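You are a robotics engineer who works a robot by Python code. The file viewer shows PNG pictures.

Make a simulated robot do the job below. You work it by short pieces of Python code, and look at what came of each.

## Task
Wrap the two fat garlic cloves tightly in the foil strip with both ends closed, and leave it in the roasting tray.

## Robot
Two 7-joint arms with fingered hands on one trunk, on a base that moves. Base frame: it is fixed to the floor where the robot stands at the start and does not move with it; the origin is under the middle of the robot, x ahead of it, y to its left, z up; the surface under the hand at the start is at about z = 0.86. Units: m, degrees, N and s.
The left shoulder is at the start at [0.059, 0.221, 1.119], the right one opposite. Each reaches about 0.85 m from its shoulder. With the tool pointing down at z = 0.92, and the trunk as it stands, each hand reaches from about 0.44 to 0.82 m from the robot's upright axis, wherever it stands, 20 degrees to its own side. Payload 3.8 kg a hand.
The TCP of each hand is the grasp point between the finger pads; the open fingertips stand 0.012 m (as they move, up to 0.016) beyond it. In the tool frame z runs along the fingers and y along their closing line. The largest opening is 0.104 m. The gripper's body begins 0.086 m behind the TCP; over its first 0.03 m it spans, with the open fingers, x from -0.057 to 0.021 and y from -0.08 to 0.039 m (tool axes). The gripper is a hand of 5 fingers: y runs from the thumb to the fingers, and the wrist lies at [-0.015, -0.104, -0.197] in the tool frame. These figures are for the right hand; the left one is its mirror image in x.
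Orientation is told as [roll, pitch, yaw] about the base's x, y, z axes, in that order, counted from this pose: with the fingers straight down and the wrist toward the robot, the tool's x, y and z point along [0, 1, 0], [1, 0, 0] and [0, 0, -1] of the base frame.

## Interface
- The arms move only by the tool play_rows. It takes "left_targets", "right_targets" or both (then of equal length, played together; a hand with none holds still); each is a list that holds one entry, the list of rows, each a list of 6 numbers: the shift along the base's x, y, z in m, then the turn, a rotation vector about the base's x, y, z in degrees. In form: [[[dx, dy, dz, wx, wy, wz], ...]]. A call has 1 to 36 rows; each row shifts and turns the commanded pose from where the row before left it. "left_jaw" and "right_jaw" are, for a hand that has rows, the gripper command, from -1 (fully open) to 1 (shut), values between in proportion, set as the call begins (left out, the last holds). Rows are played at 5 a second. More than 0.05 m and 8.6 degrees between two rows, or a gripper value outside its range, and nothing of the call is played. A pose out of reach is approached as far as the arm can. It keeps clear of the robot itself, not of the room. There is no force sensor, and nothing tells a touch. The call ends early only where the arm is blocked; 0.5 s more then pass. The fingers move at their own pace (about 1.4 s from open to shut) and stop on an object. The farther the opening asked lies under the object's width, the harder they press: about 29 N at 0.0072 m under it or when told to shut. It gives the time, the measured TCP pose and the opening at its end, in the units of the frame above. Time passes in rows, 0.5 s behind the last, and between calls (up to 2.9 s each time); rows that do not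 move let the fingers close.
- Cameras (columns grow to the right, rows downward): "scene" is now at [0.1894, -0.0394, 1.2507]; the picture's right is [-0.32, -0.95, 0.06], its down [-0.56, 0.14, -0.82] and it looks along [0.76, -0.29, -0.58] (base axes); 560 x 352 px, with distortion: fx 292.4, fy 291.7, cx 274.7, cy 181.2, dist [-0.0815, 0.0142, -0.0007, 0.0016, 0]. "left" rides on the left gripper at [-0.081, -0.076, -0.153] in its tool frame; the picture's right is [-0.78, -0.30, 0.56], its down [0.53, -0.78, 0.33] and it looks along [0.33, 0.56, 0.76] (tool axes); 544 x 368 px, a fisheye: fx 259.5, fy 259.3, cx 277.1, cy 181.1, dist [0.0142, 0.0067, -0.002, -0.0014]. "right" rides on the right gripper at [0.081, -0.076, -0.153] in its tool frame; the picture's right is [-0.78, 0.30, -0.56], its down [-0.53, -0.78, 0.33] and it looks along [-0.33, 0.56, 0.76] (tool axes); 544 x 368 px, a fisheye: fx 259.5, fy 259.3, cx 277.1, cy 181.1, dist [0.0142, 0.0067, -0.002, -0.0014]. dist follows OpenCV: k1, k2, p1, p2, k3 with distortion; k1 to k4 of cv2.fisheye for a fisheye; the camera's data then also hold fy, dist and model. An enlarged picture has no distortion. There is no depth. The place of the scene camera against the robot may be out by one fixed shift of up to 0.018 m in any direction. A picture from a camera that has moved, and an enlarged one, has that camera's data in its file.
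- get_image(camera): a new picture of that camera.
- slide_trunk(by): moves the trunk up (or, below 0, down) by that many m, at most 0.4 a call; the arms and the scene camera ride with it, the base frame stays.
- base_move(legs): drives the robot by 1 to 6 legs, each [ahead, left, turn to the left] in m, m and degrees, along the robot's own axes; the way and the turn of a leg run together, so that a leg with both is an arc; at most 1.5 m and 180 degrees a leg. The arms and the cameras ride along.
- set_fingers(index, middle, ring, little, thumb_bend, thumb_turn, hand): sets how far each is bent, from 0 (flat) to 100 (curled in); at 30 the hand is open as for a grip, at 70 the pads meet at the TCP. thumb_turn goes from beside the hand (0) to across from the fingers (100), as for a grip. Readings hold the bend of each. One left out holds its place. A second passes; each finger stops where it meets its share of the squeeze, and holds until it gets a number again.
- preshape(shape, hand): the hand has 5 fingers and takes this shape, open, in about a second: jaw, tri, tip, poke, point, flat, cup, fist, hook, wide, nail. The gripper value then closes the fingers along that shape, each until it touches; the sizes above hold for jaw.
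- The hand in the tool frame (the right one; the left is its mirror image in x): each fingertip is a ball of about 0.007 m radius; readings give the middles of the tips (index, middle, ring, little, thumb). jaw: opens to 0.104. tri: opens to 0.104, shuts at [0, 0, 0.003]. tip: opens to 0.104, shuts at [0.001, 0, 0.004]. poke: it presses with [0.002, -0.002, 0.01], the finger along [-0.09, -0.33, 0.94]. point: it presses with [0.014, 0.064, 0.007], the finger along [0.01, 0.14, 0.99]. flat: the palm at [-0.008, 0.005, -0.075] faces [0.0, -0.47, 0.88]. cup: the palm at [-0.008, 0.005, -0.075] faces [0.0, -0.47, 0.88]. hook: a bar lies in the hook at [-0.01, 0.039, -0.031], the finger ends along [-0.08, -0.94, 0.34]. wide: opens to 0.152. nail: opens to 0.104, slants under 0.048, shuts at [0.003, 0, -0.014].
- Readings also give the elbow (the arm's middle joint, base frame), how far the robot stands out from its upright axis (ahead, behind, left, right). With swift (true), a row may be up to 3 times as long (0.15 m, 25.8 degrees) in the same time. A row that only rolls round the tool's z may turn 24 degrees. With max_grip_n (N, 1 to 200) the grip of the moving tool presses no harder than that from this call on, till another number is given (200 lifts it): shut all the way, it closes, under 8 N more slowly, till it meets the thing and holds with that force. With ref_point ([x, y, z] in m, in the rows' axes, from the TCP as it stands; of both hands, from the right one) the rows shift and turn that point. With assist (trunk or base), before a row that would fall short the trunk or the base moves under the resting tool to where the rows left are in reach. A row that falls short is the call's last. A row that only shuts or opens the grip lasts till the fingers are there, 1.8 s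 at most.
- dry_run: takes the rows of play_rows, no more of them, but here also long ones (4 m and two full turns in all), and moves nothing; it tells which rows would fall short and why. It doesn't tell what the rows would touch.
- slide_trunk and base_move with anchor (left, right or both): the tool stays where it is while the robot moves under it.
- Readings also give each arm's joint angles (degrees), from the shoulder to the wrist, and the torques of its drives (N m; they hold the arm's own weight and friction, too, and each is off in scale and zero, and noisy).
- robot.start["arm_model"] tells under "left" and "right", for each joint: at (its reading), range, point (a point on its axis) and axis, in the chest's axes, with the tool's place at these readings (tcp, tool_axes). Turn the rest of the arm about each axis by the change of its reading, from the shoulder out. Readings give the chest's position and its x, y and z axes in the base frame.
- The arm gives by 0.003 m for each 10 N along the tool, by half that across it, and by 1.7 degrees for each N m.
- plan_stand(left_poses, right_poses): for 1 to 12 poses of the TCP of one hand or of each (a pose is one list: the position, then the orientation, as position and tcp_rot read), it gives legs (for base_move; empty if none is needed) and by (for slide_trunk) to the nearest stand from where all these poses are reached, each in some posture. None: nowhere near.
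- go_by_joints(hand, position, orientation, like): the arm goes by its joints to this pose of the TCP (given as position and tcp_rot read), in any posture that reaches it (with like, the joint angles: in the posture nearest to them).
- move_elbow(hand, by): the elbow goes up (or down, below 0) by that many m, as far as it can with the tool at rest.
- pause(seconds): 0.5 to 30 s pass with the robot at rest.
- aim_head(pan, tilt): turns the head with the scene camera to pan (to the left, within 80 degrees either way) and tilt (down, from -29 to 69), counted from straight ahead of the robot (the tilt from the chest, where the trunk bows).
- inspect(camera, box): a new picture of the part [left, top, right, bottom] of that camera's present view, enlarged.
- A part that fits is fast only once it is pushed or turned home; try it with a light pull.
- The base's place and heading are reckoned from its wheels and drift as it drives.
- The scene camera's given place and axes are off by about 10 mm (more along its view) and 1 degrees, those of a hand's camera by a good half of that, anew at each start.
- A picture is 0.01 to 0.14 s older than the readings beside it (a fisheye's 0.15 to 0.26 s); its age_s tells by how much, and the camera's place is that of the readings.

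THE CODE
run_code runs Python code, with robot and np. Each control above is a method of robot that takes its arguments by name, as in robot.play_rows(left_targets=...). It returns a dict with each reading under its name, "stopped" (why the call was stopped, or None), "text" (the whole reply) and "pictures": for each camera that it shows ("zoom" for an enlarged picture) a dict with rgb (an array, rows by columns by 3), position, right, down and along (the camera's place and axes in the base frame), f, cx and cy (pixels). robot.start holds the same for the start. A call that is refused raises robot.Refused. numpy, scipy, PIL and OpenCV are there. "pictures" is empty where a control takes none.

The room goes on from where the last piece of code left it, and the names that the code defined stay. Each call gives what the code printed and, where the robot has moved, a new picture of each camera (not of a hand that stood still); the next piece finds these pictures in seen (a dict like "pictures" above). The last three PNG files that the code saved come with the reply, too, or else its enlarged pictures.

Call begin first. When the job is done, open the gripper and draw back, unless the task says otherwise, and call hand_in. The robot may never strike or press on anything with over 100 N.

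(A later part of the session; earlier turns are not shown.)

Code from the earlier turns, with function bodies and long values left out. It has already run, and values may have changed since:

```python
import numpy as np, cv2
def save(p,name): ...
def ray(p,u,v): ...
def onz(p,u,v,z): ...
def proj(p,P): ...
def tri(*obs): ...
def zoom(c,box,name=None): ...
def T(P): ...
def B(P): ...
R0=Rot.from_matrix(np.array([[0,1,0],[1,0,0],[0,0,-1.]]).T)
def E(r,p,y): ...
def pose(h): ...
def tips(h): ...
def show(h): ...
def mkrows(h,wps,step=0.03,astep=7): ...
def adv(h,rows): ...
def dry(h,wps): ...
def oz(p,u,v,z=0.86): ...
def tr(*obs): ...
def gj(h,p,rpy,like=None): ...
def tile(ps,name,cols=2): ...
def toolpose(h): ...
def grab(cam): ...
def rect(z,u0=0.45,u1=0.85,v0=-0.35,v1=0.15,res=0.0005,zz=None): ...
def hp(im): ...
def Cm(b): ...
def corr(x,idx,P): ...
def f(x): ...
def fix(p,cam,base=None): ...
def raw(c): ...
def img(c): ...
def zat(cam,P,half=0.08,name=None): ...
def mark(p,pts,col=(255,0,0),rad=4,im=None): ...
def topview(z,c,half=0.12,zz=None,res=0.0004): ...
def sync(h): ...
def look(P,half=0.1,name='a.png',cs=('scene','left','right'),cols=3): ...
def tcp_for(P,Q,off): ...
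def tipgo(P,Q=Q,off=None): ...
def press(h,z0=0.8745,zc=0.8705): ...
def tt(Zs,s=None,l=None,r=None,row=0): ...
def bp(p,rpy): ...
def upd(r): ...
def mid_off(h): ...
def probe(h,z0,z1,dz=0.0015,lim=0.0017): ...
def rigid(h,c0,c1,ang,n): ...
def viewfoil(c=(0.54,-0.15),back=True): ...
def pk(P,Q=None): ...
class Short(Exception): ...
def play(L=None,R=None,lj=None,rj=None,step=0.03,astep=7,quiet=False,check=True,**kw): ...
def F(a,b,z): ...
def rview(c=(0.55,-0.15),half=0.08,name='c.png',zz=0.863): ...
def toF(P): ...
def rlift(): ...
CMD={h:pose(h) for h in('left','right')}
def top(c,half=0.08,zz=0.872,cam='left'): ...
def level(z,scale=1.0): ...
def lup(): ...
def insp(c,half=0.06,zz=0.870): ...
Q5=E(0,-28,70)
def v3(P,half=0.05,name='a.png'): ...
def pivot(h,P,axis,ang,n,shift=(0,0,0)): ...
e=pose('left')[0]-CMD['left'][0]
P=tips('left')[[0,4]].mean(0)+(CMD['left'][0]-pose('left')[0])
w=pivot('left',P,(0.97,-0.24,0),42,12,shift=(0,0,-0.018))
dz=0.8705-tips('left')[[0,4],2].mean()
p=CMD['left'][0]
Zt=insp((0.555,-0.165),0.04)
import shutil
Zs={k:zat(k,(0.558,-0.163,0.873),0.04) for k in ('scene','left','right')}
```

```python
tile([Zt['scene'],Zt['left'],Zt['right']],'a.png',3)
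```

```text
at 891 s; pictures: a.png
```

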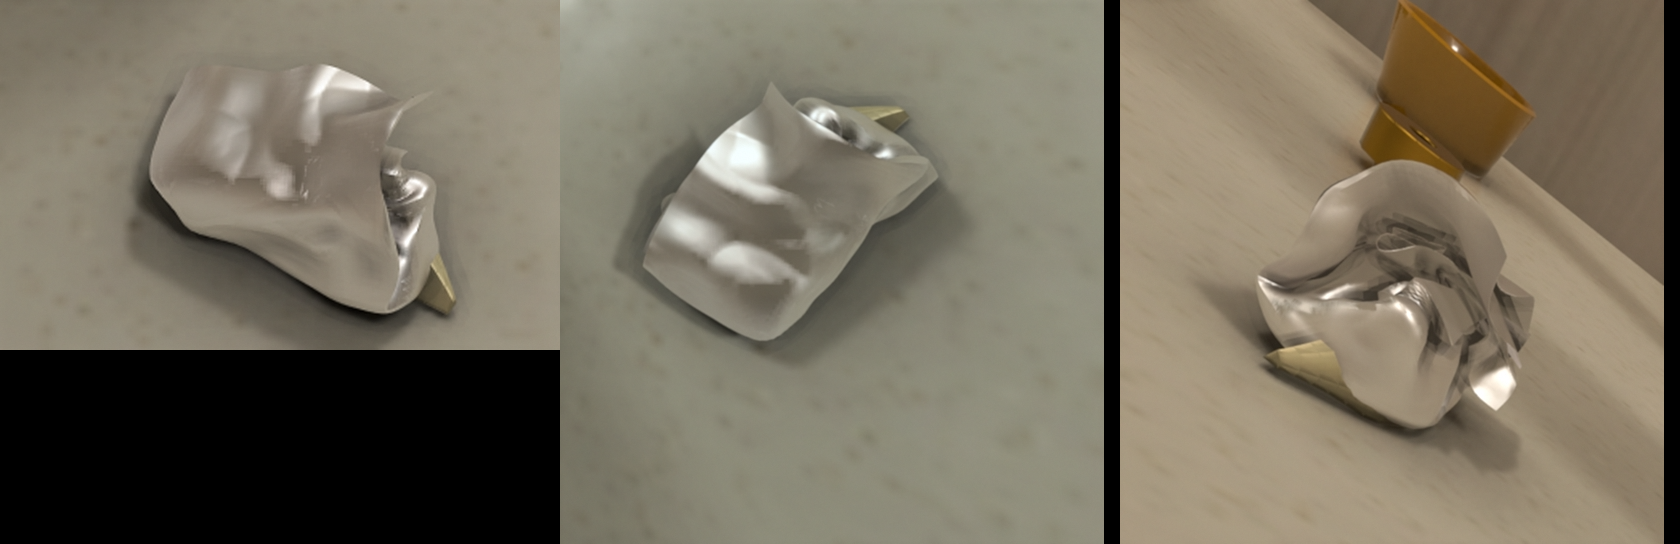

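```python
print('tip',tt(Zt,(450,311),(909,116),(1266,358)))
print('ridge base',tt(Zt,(433,261),(868,113),(1322,341)))
print('lower edge end',oz(Zt['right'],1387-1120,421,0.8615), oz(Zt['right'],1266-1120,360,0.8615))
print('ear',tt(Zt,(388,312),(937,177),(1258,277)))
print('bump',tt(Zt,(425,178),(815,102),(1412,310)))
print('left bottom', oz(Zs['left'],0,0,0.865) if False else '')
tile([Zs['scene'],Zs['left'],Zs['right']],'a.png',3)
```

```text
tip (array([ 0.5342, -0.196 ,  0.8625]), [0.001, 0.0004, 0.001])
ridge base (array([ 0.5408, -0.1932,  0.8689]), [0.0013, 0.0012, 0.0014])
lower edge end [ 0.5541 -0.1893  0.8615] [ 0.5335 -0.1956  0.8615]
ear (array([ 0.5291, -0.1839,  0.8693]), [0.0006, 0.0003, 0.0007])
bump (array([ 0.5504, -0.1913,  0.8809]), [0.0014, 0.0012, 0.0014])
left bottom
at 891 s; pictures: a.png
```

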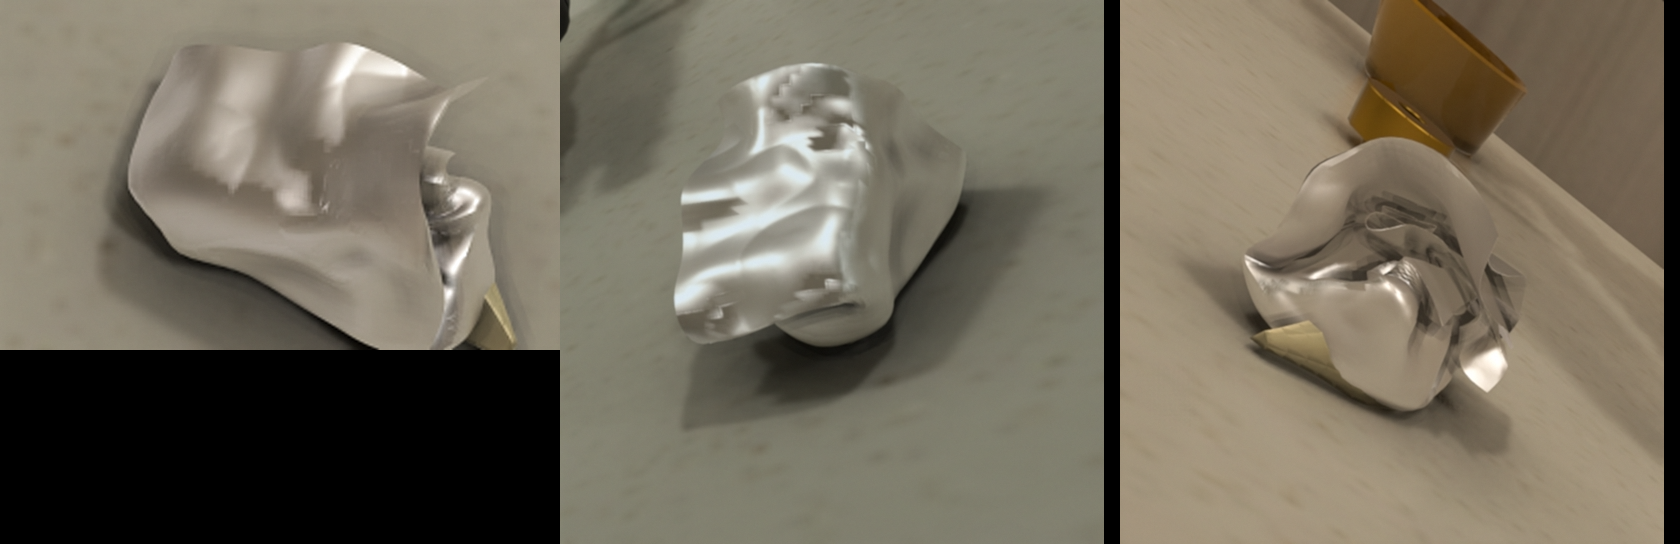

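```python
play(L=[((0.66,-0.11,0.945),(0,-10,-65)),((0.59,-0.15,0.945),(0,0,0)),((0.548,-0.1686,0.92),(0,-2,66),6),(None,None,3)],lj=-0.45,max_grip_n=3)
e=pose('left')[0]-CMD['left'][0]
play(L=[((0.548-e[0],-0.1686-e[1],0.88),None,7),(None,None,1)],quiet=True)
e=pose('left')[0]-CMD['left'][0]; dz=0.8695-tips('left')[[0,1,4],2].min(); p=CMD['left'][0]
play(L=[((0.548-e[0],-0.1686-e[1],p[2]+dz),None,3),(None,None,2)])
print(np.round(tips('left'),4))
Z=v3((0.545,-0.18,0.87),0.05)
```

```text
Traceback (most recent call last):
  File "code159", line 2, in <module>
    play(L=[((0.66,-0.11,0.945),(0,-10,-65)),((0.59,-0.15,0.945),(0,0,0)),((0.548,-0.1686,0.92),(0,-2,66),6),(None,None,3)],lj=-0.45,max_grip_n=3)
    ~~~~^^^^^^^^^^^^^^^^^^^^^^^^^^^^^^^^^^^^^^^^^^^^^^^^^^^^^^^^^^^^^^^^^^^^^^^^^^^^^^^^^^^^^^^^^^^^^^^^^^^^^^^^^^^^^^^^^^^^^^^^^^^^^^^^^^^^^^^^^^
  File "code62", line 17, in play
    r=upd(robot.play_rows(**a))
          ~~~~~~~~~~~~~~~^^^^^
Refused: row 17 steps farther than a row can; nothing moved
at 891 s; pictures: scene
```

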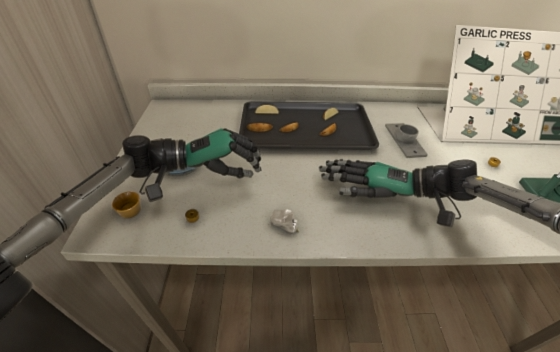

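```python
play(L=[((0.66,-0.11,0.945),(0,-10,-65)),((0.59,-0.15,0.945),(0,0,0)),((0.548,-0.1686,0.925),(0,-2,66),11),(None,None,3)],lj=-0.45,max_grip_n=3)
e=pose('left')[0]-CMD['left'][0]
play(L=[((0.548-e[0],-0.1686-e[1],0.88),None,7),(None,None,1)],quiet=True)
e=pose('left')[0]-CMD['left'][0]; dz=0.8695-tips('left')[[0,1,4],2].min(); p=CMD['left'][0]
play(L=[((0.548-e[0],-0.1686-e[1],p[2]+dz),None,3),(None,None,2)])
print(np.round(tips('left'),4))
Z=v3((0.545,-0.18,0.87),0.05)
```

```text
left [ 0.5479 -0.1679  0.9258] [-0.2 -1.9 66.1] gap 0.0772 bend [41.0, 41.0, 41.0, 41.0, 41.0, 99.0] elbow [0.359 0.038 1.164] q [82.3, -1.4, -93.6, 69.5, 53.0, -111.3, 134.1] t 897.0
   err [-0.0001  0.0007  0.0008] [-0.2 -0.1  0.1]
left [ 0.5483 -0.1689  0.8722] [-0.2 -1.9 66. ] gap 0.0772 bend [41.0, 41.0, 41.0, 41.0, 41.0, 99.0] elbow [0.35  0.024 1.143] q [77.2, -3.7, -96.1, 63.7, 49.5, -106.2, 134.2] t 899.9
   err [-0.0005  0.0013 -0.0007] [-0.2 -0.1 -0. ]
[[ 0.5711 -0.1307  0.8695]
 [ 0.5562 -0.1232  0.8696]
 [ 0.5421 -0.1164  0.8732]
 [ 0.5275 -0.1096  0.8872]
 [ 0.5295 -0.2114  0.8675]]
at 900 s; pictures: scene, left, a.png
```

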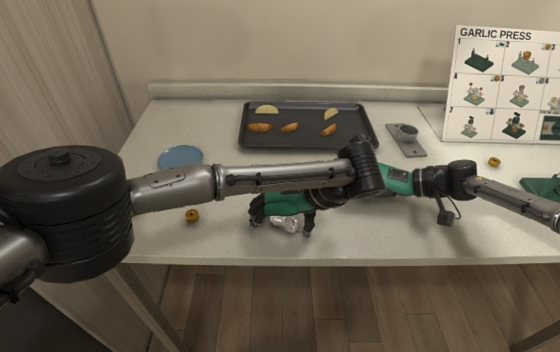

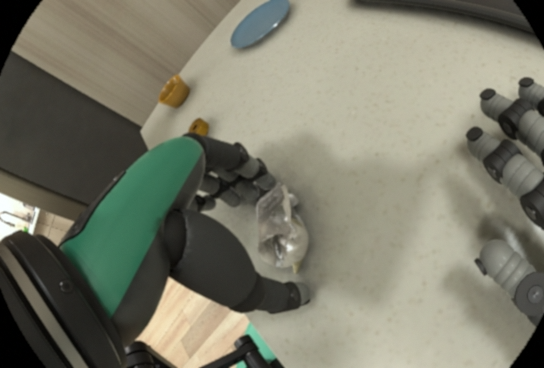

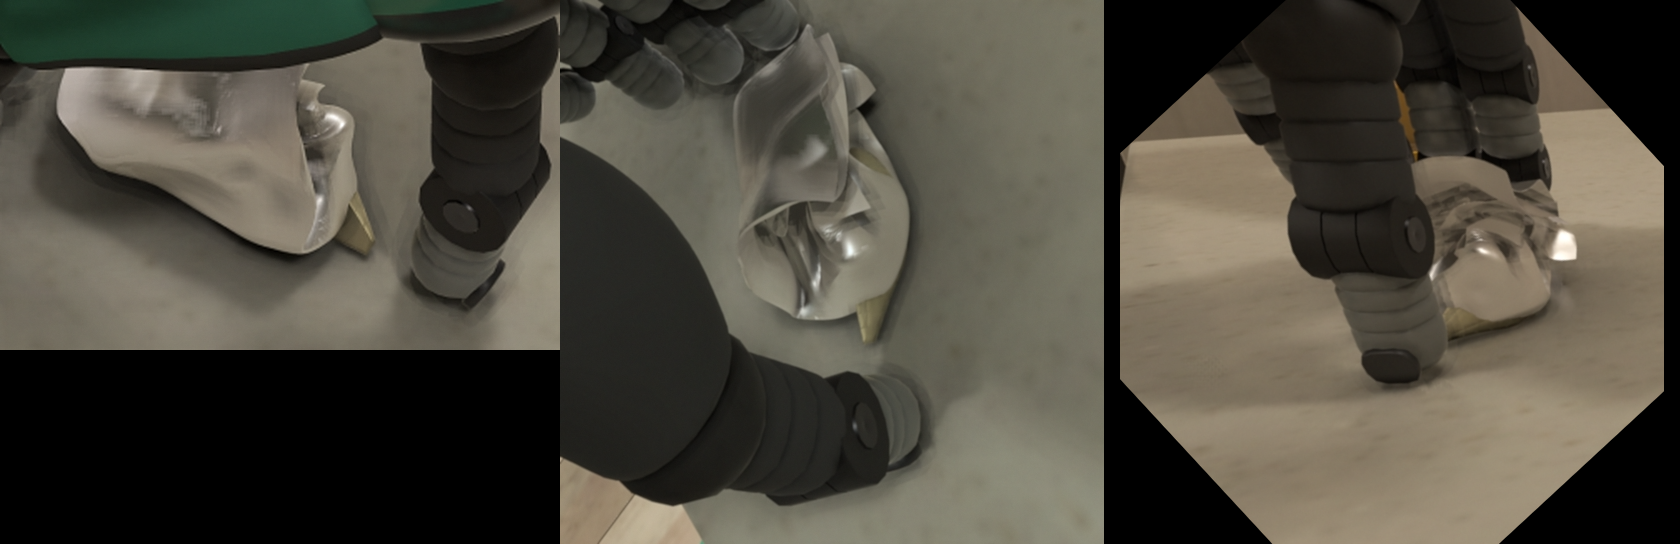

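```python
p=CMD['left'][0]
play(L=[(p+[0,0,0.0007],None,1),(None,None,1)],quiet=True)
upd(robot.set_fingers(index=50,middle=50,ring=44,little=44,thumb_bend=46,hand='left')); show('left')
print(np.round(tips('left'),4))
v3((0.548,-0.175,0.87),0.045,'b.png')
upd(robot.set_fingers(thumb_bend=50,hand='left')); show('left')
print(np.round(tips('left'),4))
Z=v3((0.548,-0.175,0.87),0.045)
```

```text
left [ 0.5493 -0.1685  0.8745] [-0.2 -1.9 66. ] gap 0.0595 bend [48.0, 48.0, 44.0, 43.0, 46.0, 99.0] elbow [0.35  0.024 1.143] q [77.3, -3.7, -96.1, 63.7, 49.5, -106.3, 134.1] t 901.7
[[ 0.5688 -0.1389  0.8719]
 [ 0.5533 -0.1312  0.8712]
 [ 0.5427 -0.1194  0.8764]
 [ 0.5277 -0.1114  0.8893]
 [ 0.534  -0.2062  0.87  ]]
left [ 0.5493 -0.1685  0.8745] [-0.2 -1.9 66. ] gap 0.054 bend [49.0, 50.0, 44.0, 43.0, 49.0, 99.0] elbow [0.35  0.024 1.143] q [77.3, -3.7, -96.1, 63.7, 49.5, -106.3, 134.1] t 903.5
[[ 0.5692 -0.1395  0.872 ]
 [ 0.5528 -0.1328  0.8716]
 [ 0.5427 -0.1194  0.8764]
 [ 0.5277 -0.1114  0.8893]
 [ 0.5373 -0.2019  0.8704]]
at 904 s; pictures: scene, left, b.png, a.png
```

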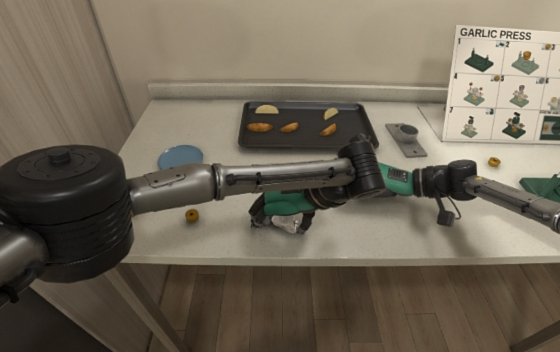

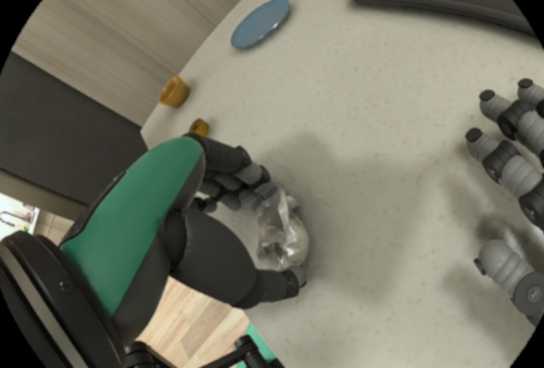

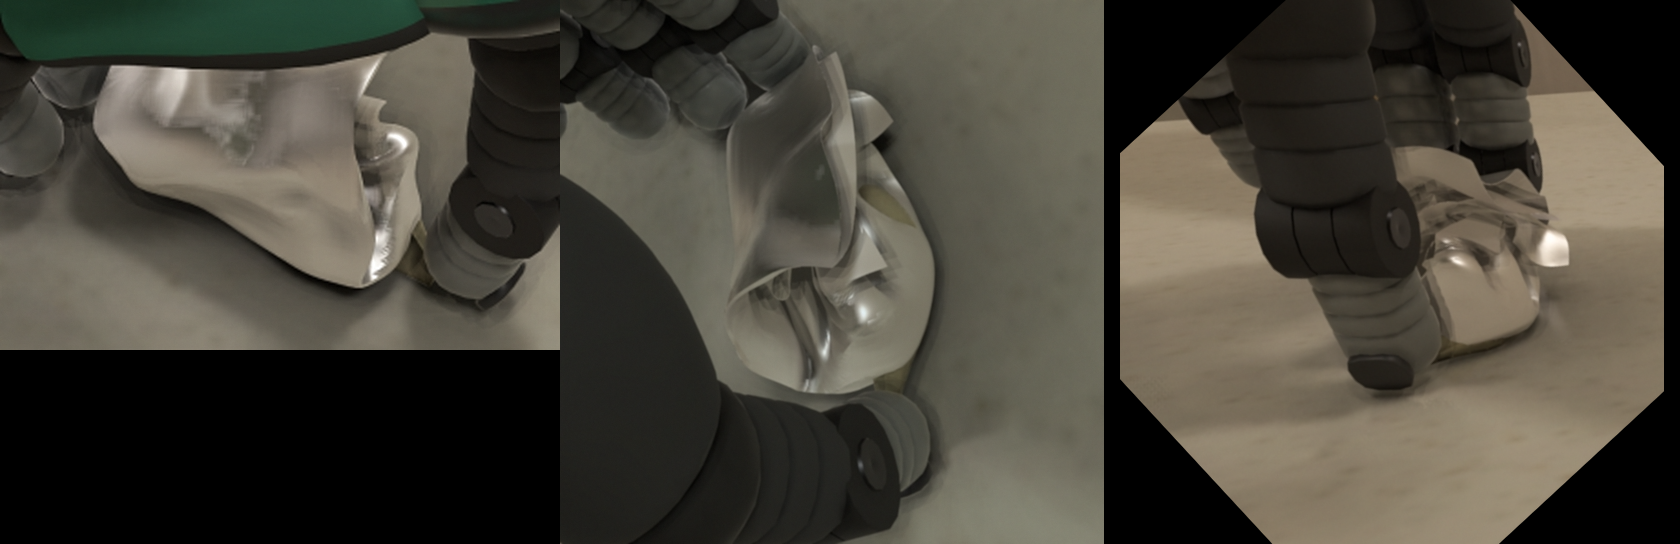

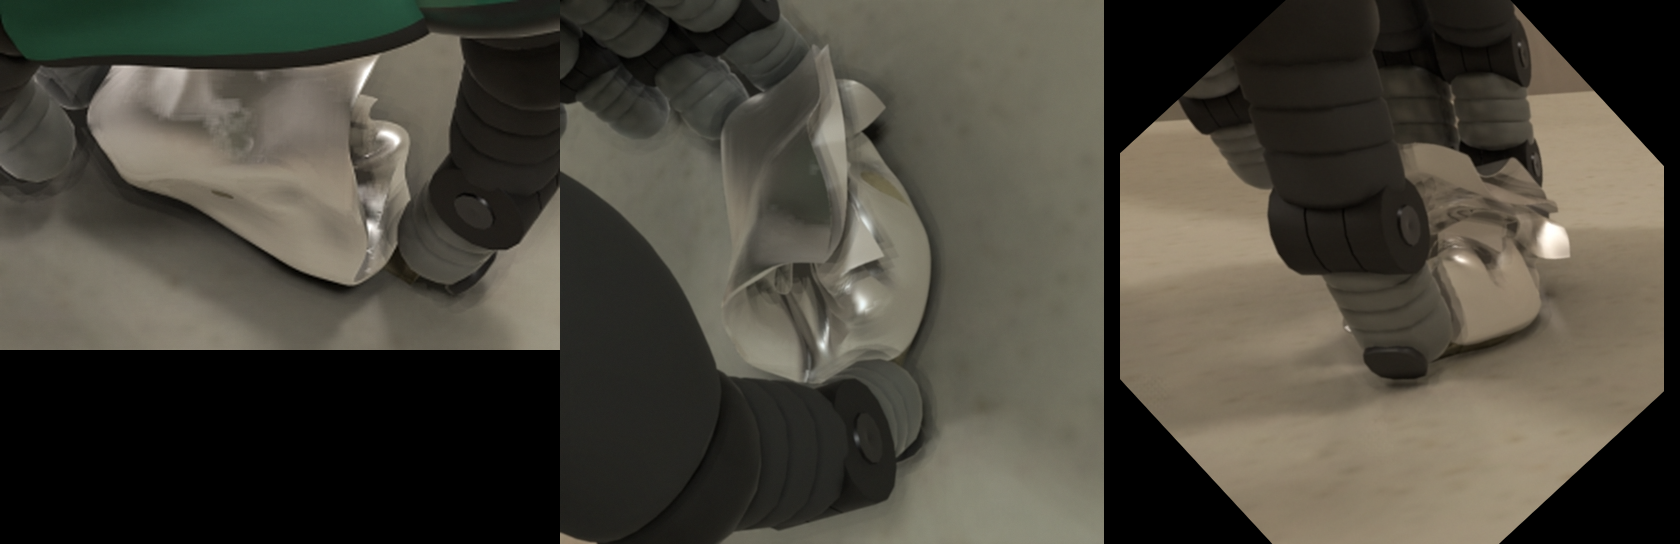

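```python
upd(robot.set_fingers(index=42,middle=42,ring=42,little=42,thumb_bend=42,hand='left'))
p=CMD['left'][0]
play(L=[(p+[0,0,0.065],(0,0,66),8),(None,None,1)],quiet=True)
upd(robot.preshape(shape='nail',hand='left'))
for g in (0.075,0.066,0.06,0.055,0.048):
    play(L=[(None,None,4)],lj=1-g/0.052,max_grip_n=3,quiet=True)
    p,R=pose('left'); t=(R*R0).inv().apply(tips('left')-p)
    print(g,np.round(t[[0,4,1]],4).tolist())
    if g in (0.066,): v3(p,0.07,'b.png')
Z=v3((0.548,-0.175,0.872),0.04)
```

```text
0.075 [[-0.0003, 0.0443, 0.0046], [0.0001, -0.0454, 0.0036], [0.0094, -0.0038, -0.0469]]
0.066 [[0.0005, 0.0366, 0.0012], [-0.0005, -0.0379, 0.0018], [0.0095, -0.0039, -0.053]]
0.06 [[-0.0001, 0.0364, -0.0041], [-0.0003, -0.0379, -0.0063], [0.0093, -0.0042, -0.0475]]
0.055 [[0.0001, 0.0328, -0.0059], [0.0, -0.0331, -0.0066], [0.0095, -0.0049, -0.0524]]
0.048 [[-0.0015, 0.0313, -0.0138], [-0.0007, -0.0313, -0.0143], [0.0093, -0.0044, -0.0478]]
at 920 s; pictures: scene, left, b.png, a.png
```

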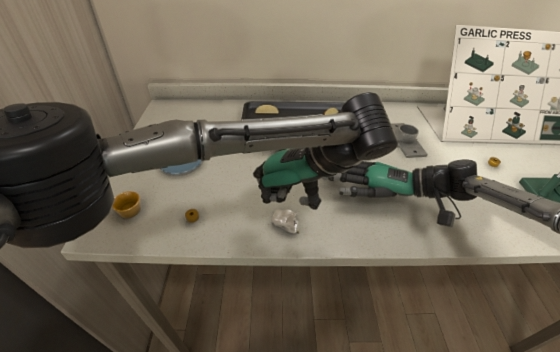

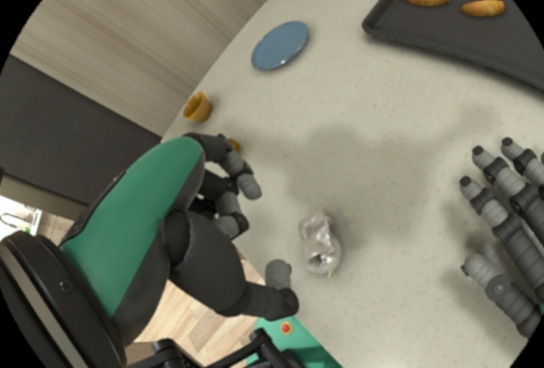

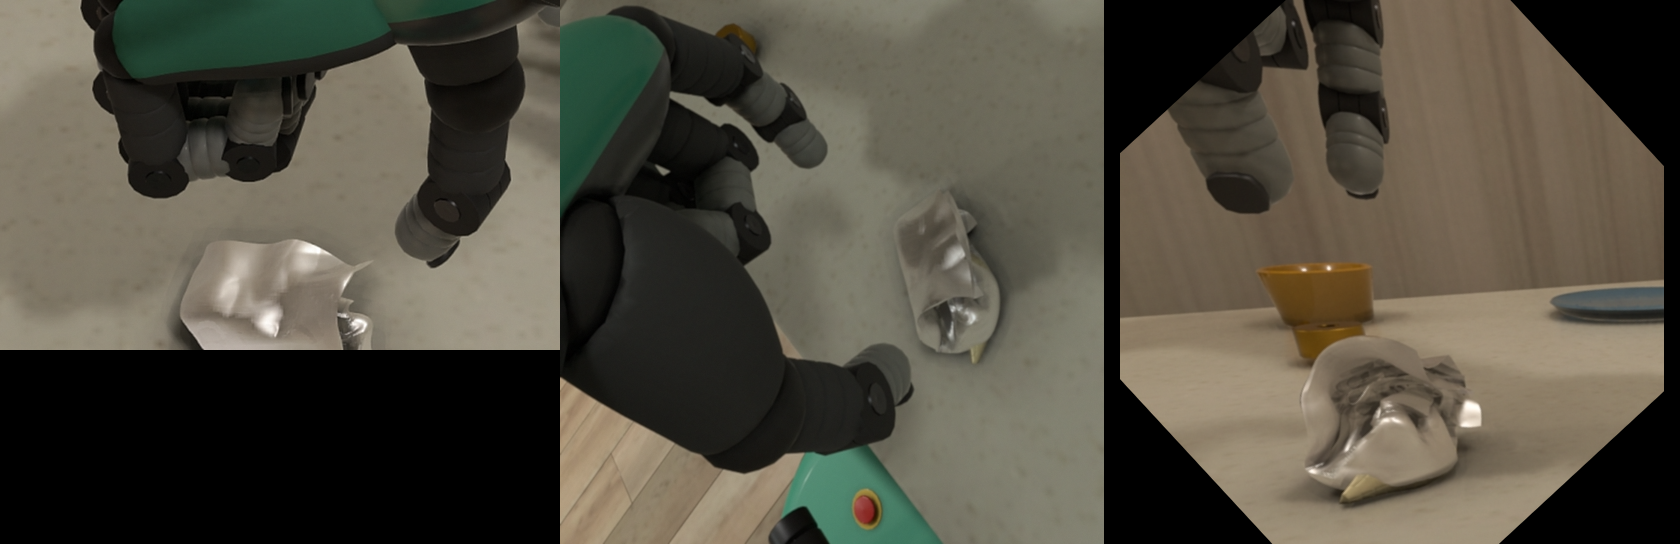

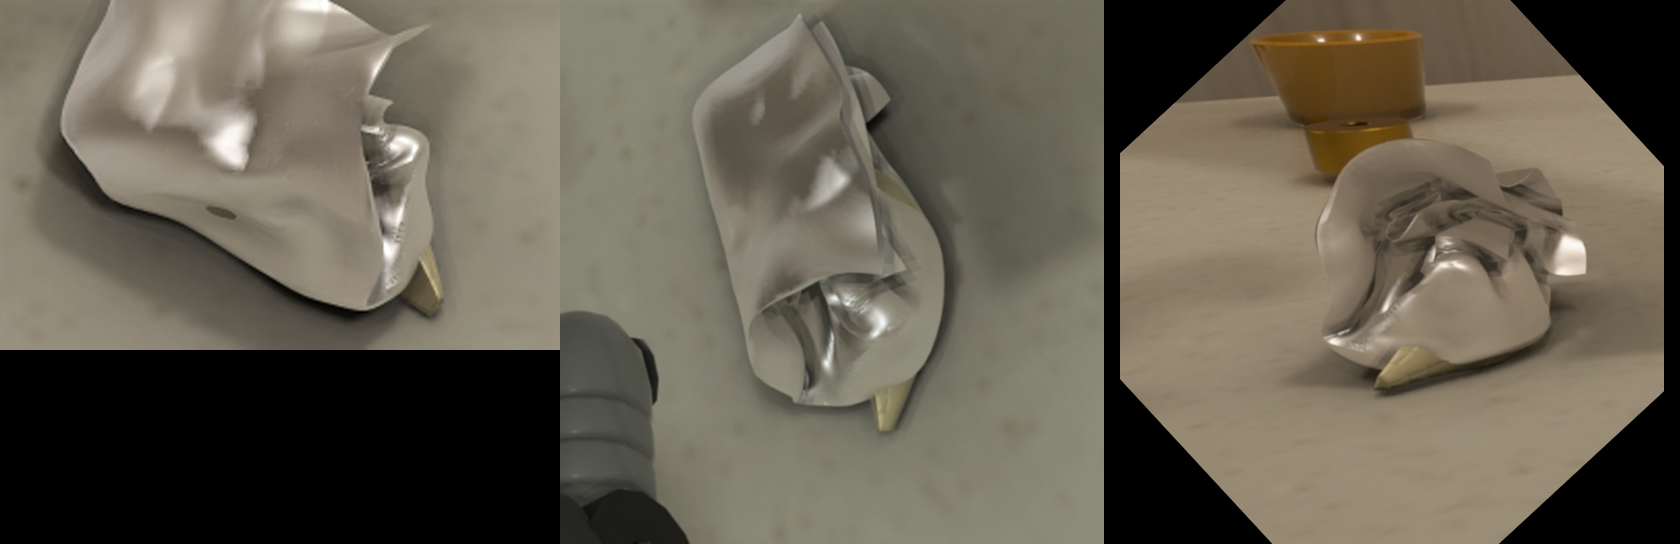

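```python
upd(robot.preshape(shape='jaw',hand='left')); CMD['left']=pose('left')
play(L=[((0.552,-0.17,0.935),(0,0,-20),14),(None,None,2)],lj=0.93,max_grip_n=10,quiet=True)
e=pose('left')[0]-CMD['left'][0]
play(L=[((0.551-e[0],-0.171-e[1],0.90),None,5),(None,None,1)],quiet=True)
v3((0.552,-0.17,0.878),0.045,'b.png')
e=pose('left')[0]-CMD['left'][0]
play(L=[((0.553-e[0],-0.171-e[1],0.8915-e[2]),None,5),(None,None,2)])
print(np.round(tips('left'),4))
Z=v3((0.552,-0.17,0.876),0.045)
```

```text
left [ 0.5529 -0.1704  0.8929] [  0.2   0.  -19.8] gap 0.0066 bend [70.0, 71.0, 71.0, 71.0, 73.0, 100.0] elbow [0.344 0.172 1.185] q [87.1, 25.2, -104.3, 97.5, 45.4, -56.2, 69.8] t 929.8
   err [ 0.0011 -0.0001  0.0022] [ 0.2 -0.1  0.2]
[[ 0.56   -0.1798  0.89  ]
 [ 0.5614 -0.1616  0.891 ]
 [ 0.5668 -0.1464  0.8925]
 [ 0.5729 -0.1321  0.905 ]
 [ 0.5502 -0.1689  0.8926]]
at 930 s; pictures: scene, left, b.png, a.png
```

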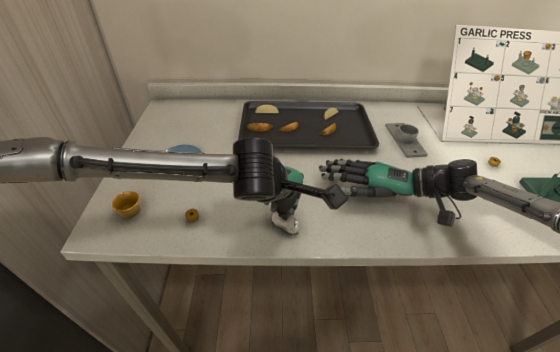

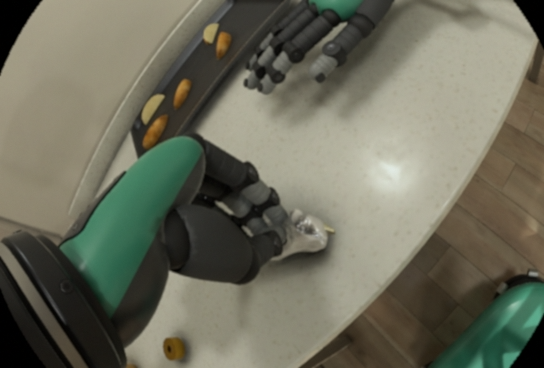

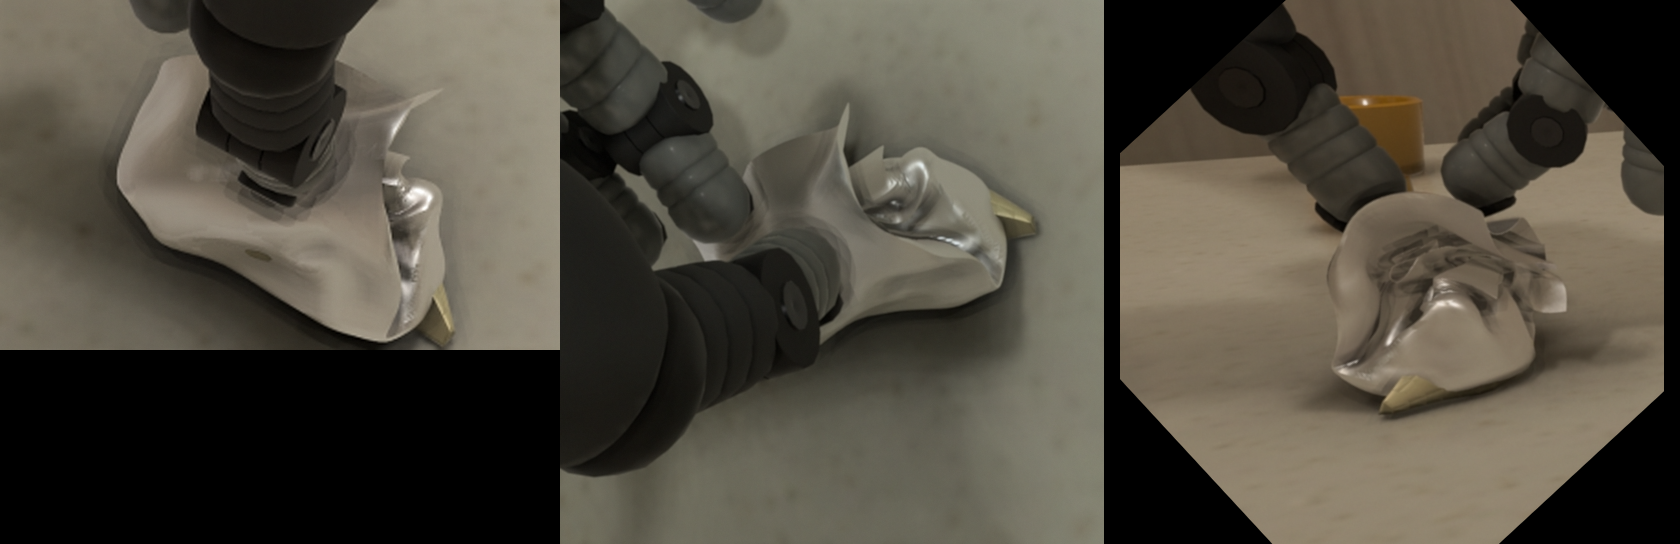

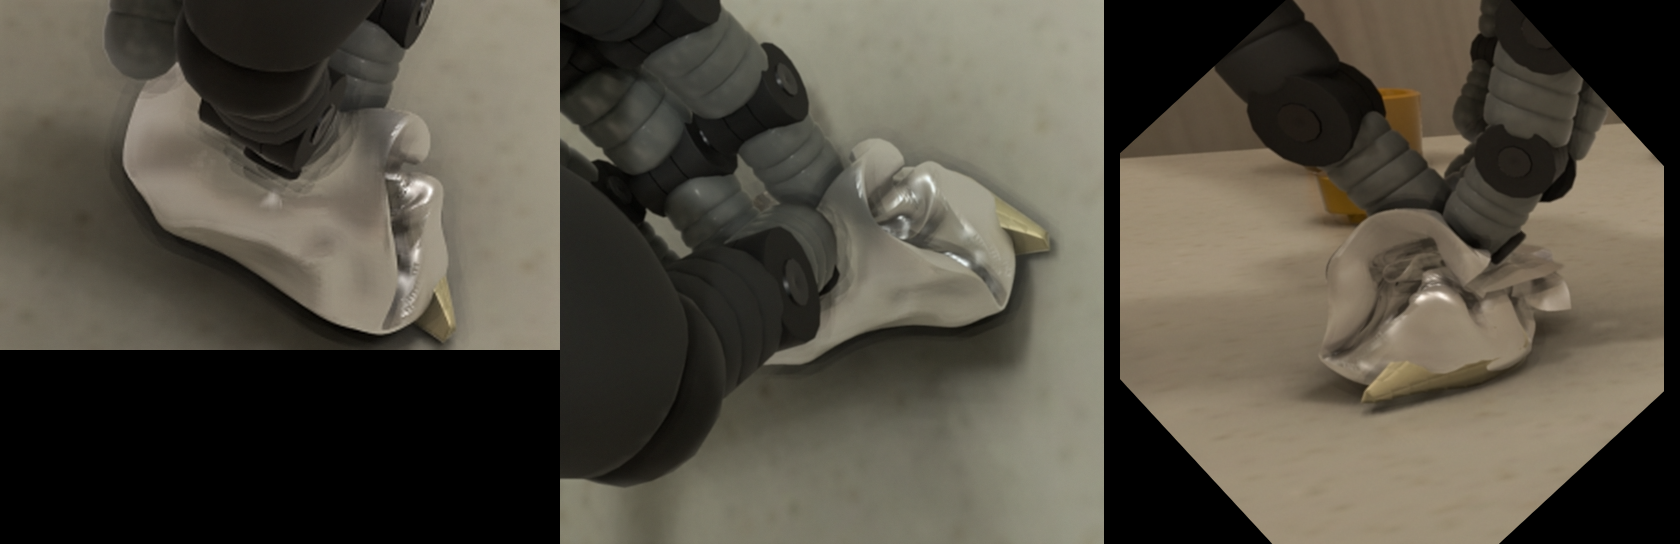

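```python
p=CMD['left'][0]
play(L=[(p+[0,0,0.0015],None,2),(None,None,1)],quiet=True)
play(L=rigid('left',(0.553,-0.168),(0.54,-0.168),-58,16)+[(None,None,1)])
print(np.round(tips('left'),4))
Z=v3((0.535,-0.168,0.876),0.05)
```

```text
left [ 0.5374 -0.1692  0.8926] [  0.1   0.  -77.9] gap 0.0059 bend [69.0, 69.0, 69.0, 69.0, 68.0, 100.0] elbow [0.338 0.19  1.181] q [86.3, 28.6, -101.8, 85.6, 102.3, -40.3, -29.9] t 934.8
   err [-0.     -0.001   0.0004] [ 0.  -0.1  0.1]
[[ 0.5341 -0.1785  0.8881]
 [ 0.5499 -0.1755  0.8884]
 [ 0.5651 -0.1726  0.893 ]
 [ 0.5815 -0.1711  0.9048]
 [ 0.5353 -0.1587  0.8907]]
at 935 s; pictures: scene, left, a.png
```

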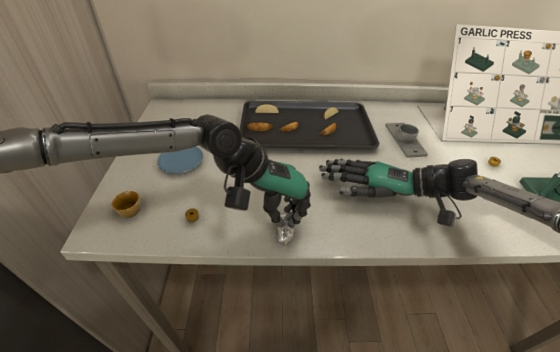

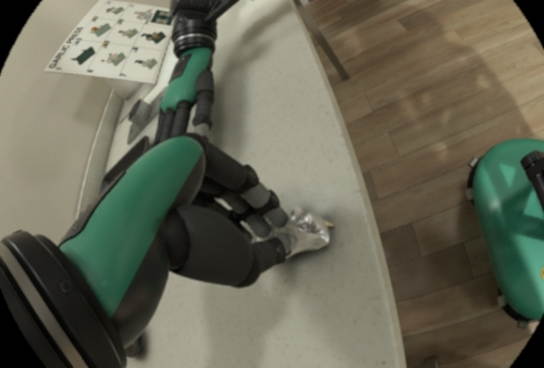

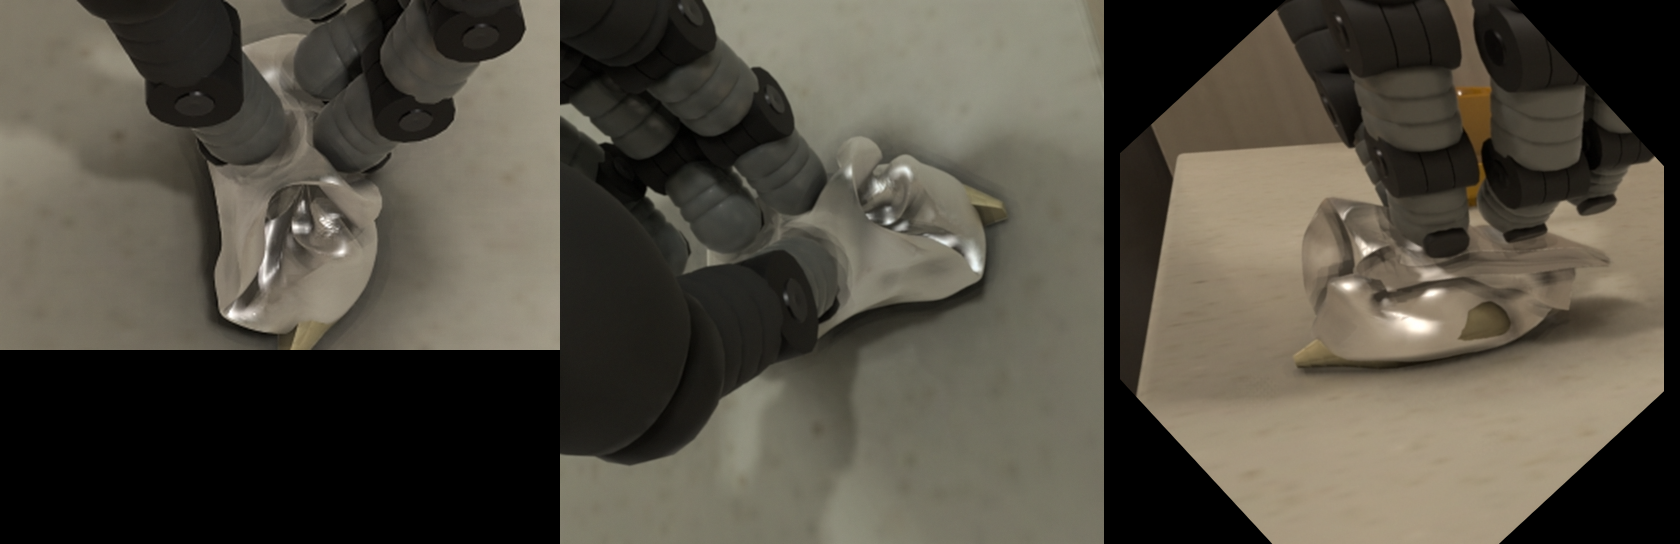

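```python
tp=oz(Z['left'],1005-560,213,0.8628); wl=oz(Z['left'],974-560,200,0.868); ed=oz(Z['left'],1100-560,60,0.861)
print(tp,wl,ed)
du=0.4765-wl[0]
play(L=rigid('left',(0.54,-0.168),(0.54+du,-0.168),0,14)+[(None,None,2)])
Z=v3((0.495,-0.168,0.872),0.05)
```

```text
[ 0.5023 -0.169   0.8628] [ 0.5059 -0.1716  0.868 ] [ 0.4768 -0.1929  0.861 ]
left [ 0.5104 -0.167   0.8933] [  0.2   0.  -77.8] gap 0.0059 bend [69.0, 69.0, 69.0, 69.0, 68.0, 100.0] elbow [0.331 0.203 1.187] q [87.4, 31.7, -103.6, 93.2, 97.5, -38.3, -23.4] t 938.2
   err [0.0023 0.0012 0.0011] [ 0.  -0.2  0.2]
at 938 s; pictures: scene, left, a.png
```

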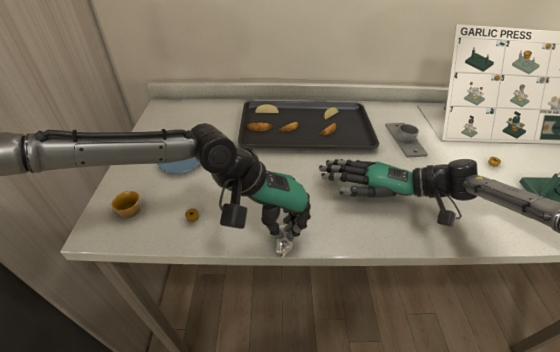

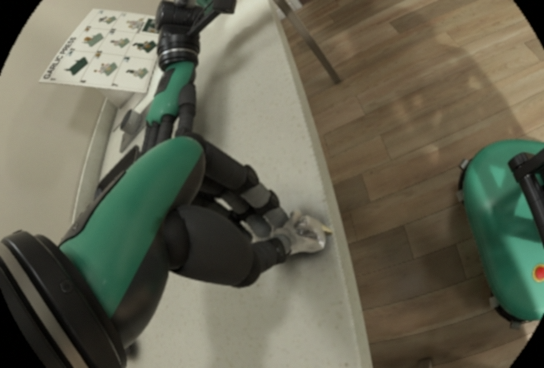

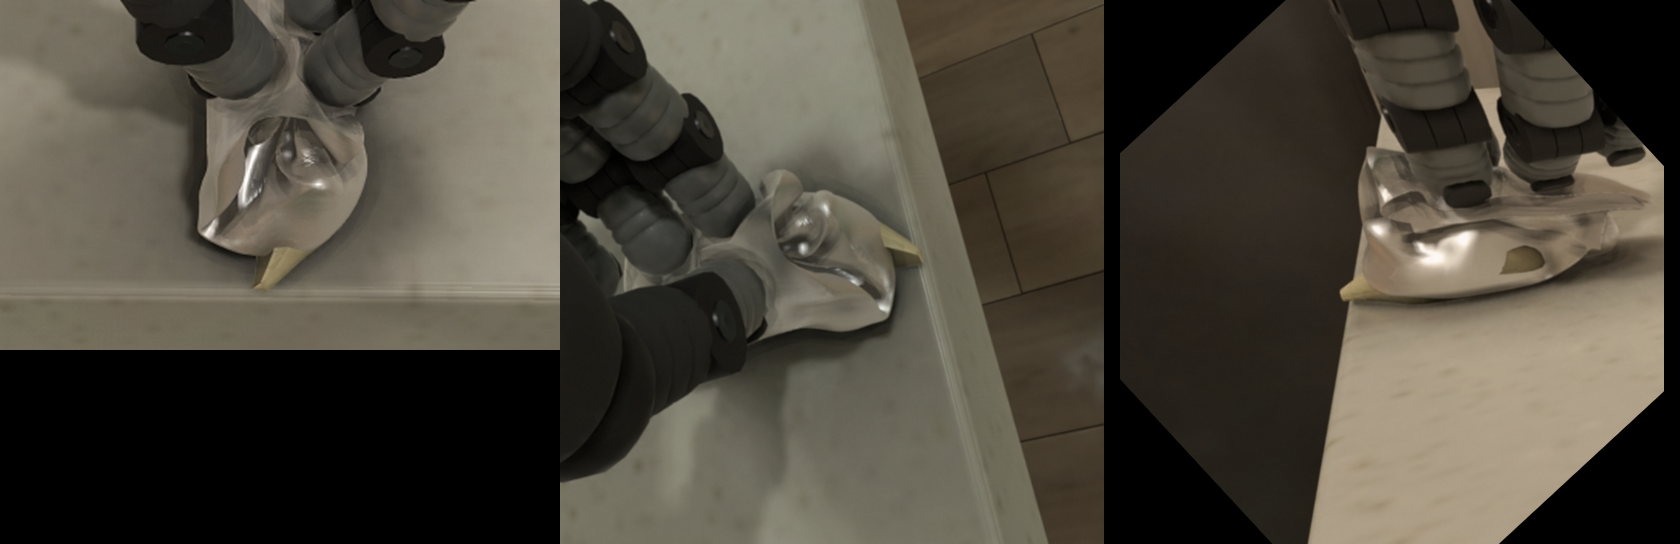

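```python
p=CMD['left'][0]
play(L=[(p+[-0.0065,0,0],None,4),(None,None,2)],quiet=True)
v3((0.495,-0.168,0.872),0.05,'b.png')
p=CMD['left'][0]
play(L=[(p+[0,0,0.01],None,4),(p+[0,0,0.035],None,3),((0.56,-0.16,0.93),(0,0,-68)),((0.61,-0.16,0.925),(0,0,-55)),(None,None,2)],quiet=True)
Z=insp((0.50,-0.168),0.04)
```

```text
at 942 s; pictures: scene, left, b.png, a.png
```

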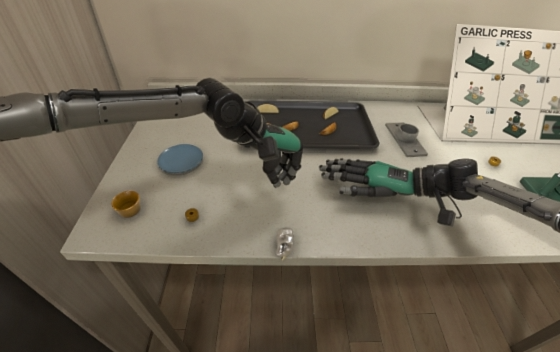

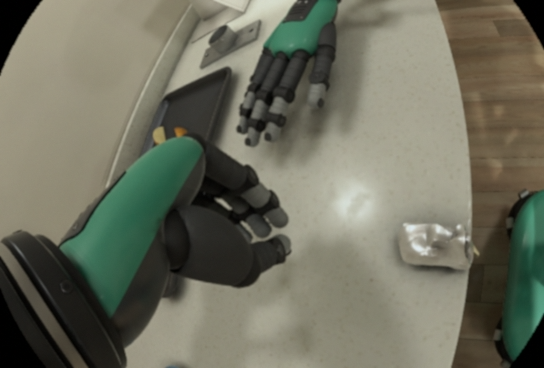

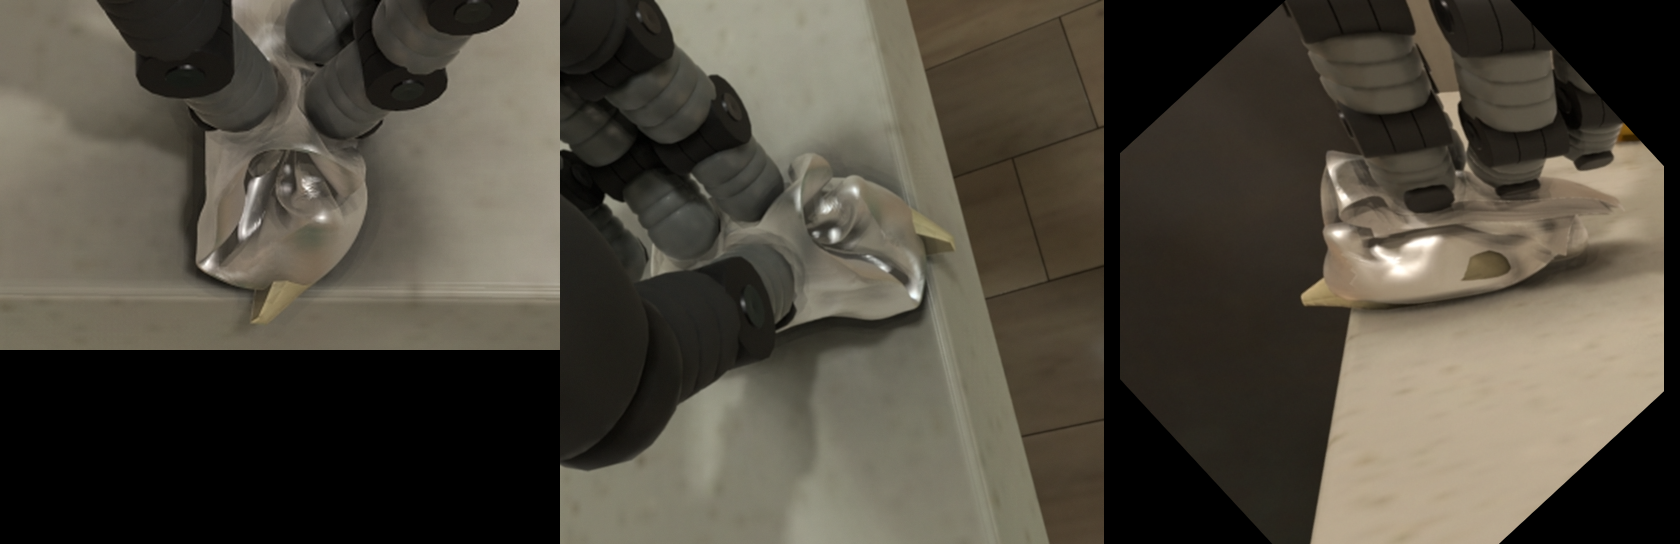

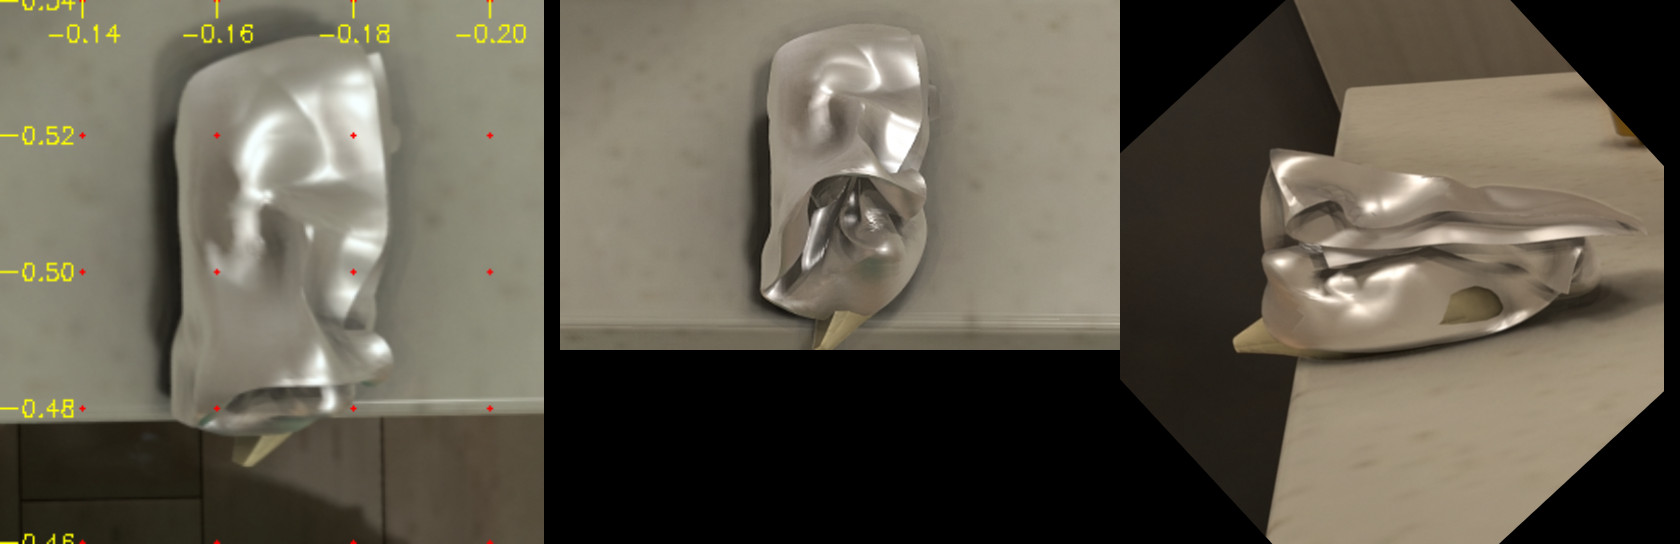

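```python
Q6=E(0,-29,4)
play(R=[tipgo((0.60,-0.32,0.925),E(0,-28,40)),tipgo((0.52,-0.31,0.915),E(0,-30,20)),tipgo((0.44,-0.28,0.905),E(0,-30,12)),tipgo((0.43,-0.22,0.87),Q6),tipgo((0.445,-0.163,0.862),Q6),(None,None,2)])
print(np.round(tips('right'),4))
play(L=[((0.57,-0.163,0.92),(0,0,-75)),((0.543,-0.164,0.90),(0,0,-80),5),(None,None,1)],lj=0.93,quiet=True)
e=pose('left')[0]-CMD['left'][0]
play(L=[((0.543-e[0],-0.164-e[1],0.874-e[2]),None,7),((0.540-e[0],-0.164-e[1],0.874-e[2]),None,2),(None,None,2)])
print(np.round(tips('left'),4))
Z=v3((0.495,-0.166,0.87),0.055)
```

```text
right [ 0.36   -0.1602  0.7948] [ -0.1 -29.1   4.1] gap 0.0959 bend [0.0, 0.0, 0.0, 3.0, 70.0, 0.0] elbow [-0.039 -0.435  0.962] q [-23.9, 16.3, -45.6, 117.5, -69.0, -47.3, 70.7] t 947.0
   err [-0.0015 -0.0013  0.002 ] [-0.1 -0.1  0.1]
[[ 0.4311 -0.1425  0.8624]
 [ 0.4439 -0.164   0.863 ]
 [ 0.4357 -0.1875  0.8631]
 [ 0.4115 -0.2103  0.8594]
 [ 0.3832 -0.1189  0.8631]]
left [ 0.5383 -0.165   0.8729] [  0.    0.1 -79.9] gap 0.0059 bend [69.0, 69.0, 69.0, 69.0, 68.0, 100.0] elbow [0.333 0.183 1.166] q [83.3, 28.1, -100.7, 82.5, 104.2, -40.9, -36.3] t 951.3
   err [ 0.0001 -0.0014 -0.    ] [0.1 0.  0.1]
[[ 0.5346 -0.1742  0.8684]
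 [ 0.5505 -0.1716  0.8687]
 [ 0.5659 -0.1693  0.8733]
 [ 0.5823 -0.1685  0.885 ]
 [ 0.5365 -0.1544  0.871 ]]
at 951 s; pictures: scene, right, left, a.png
```

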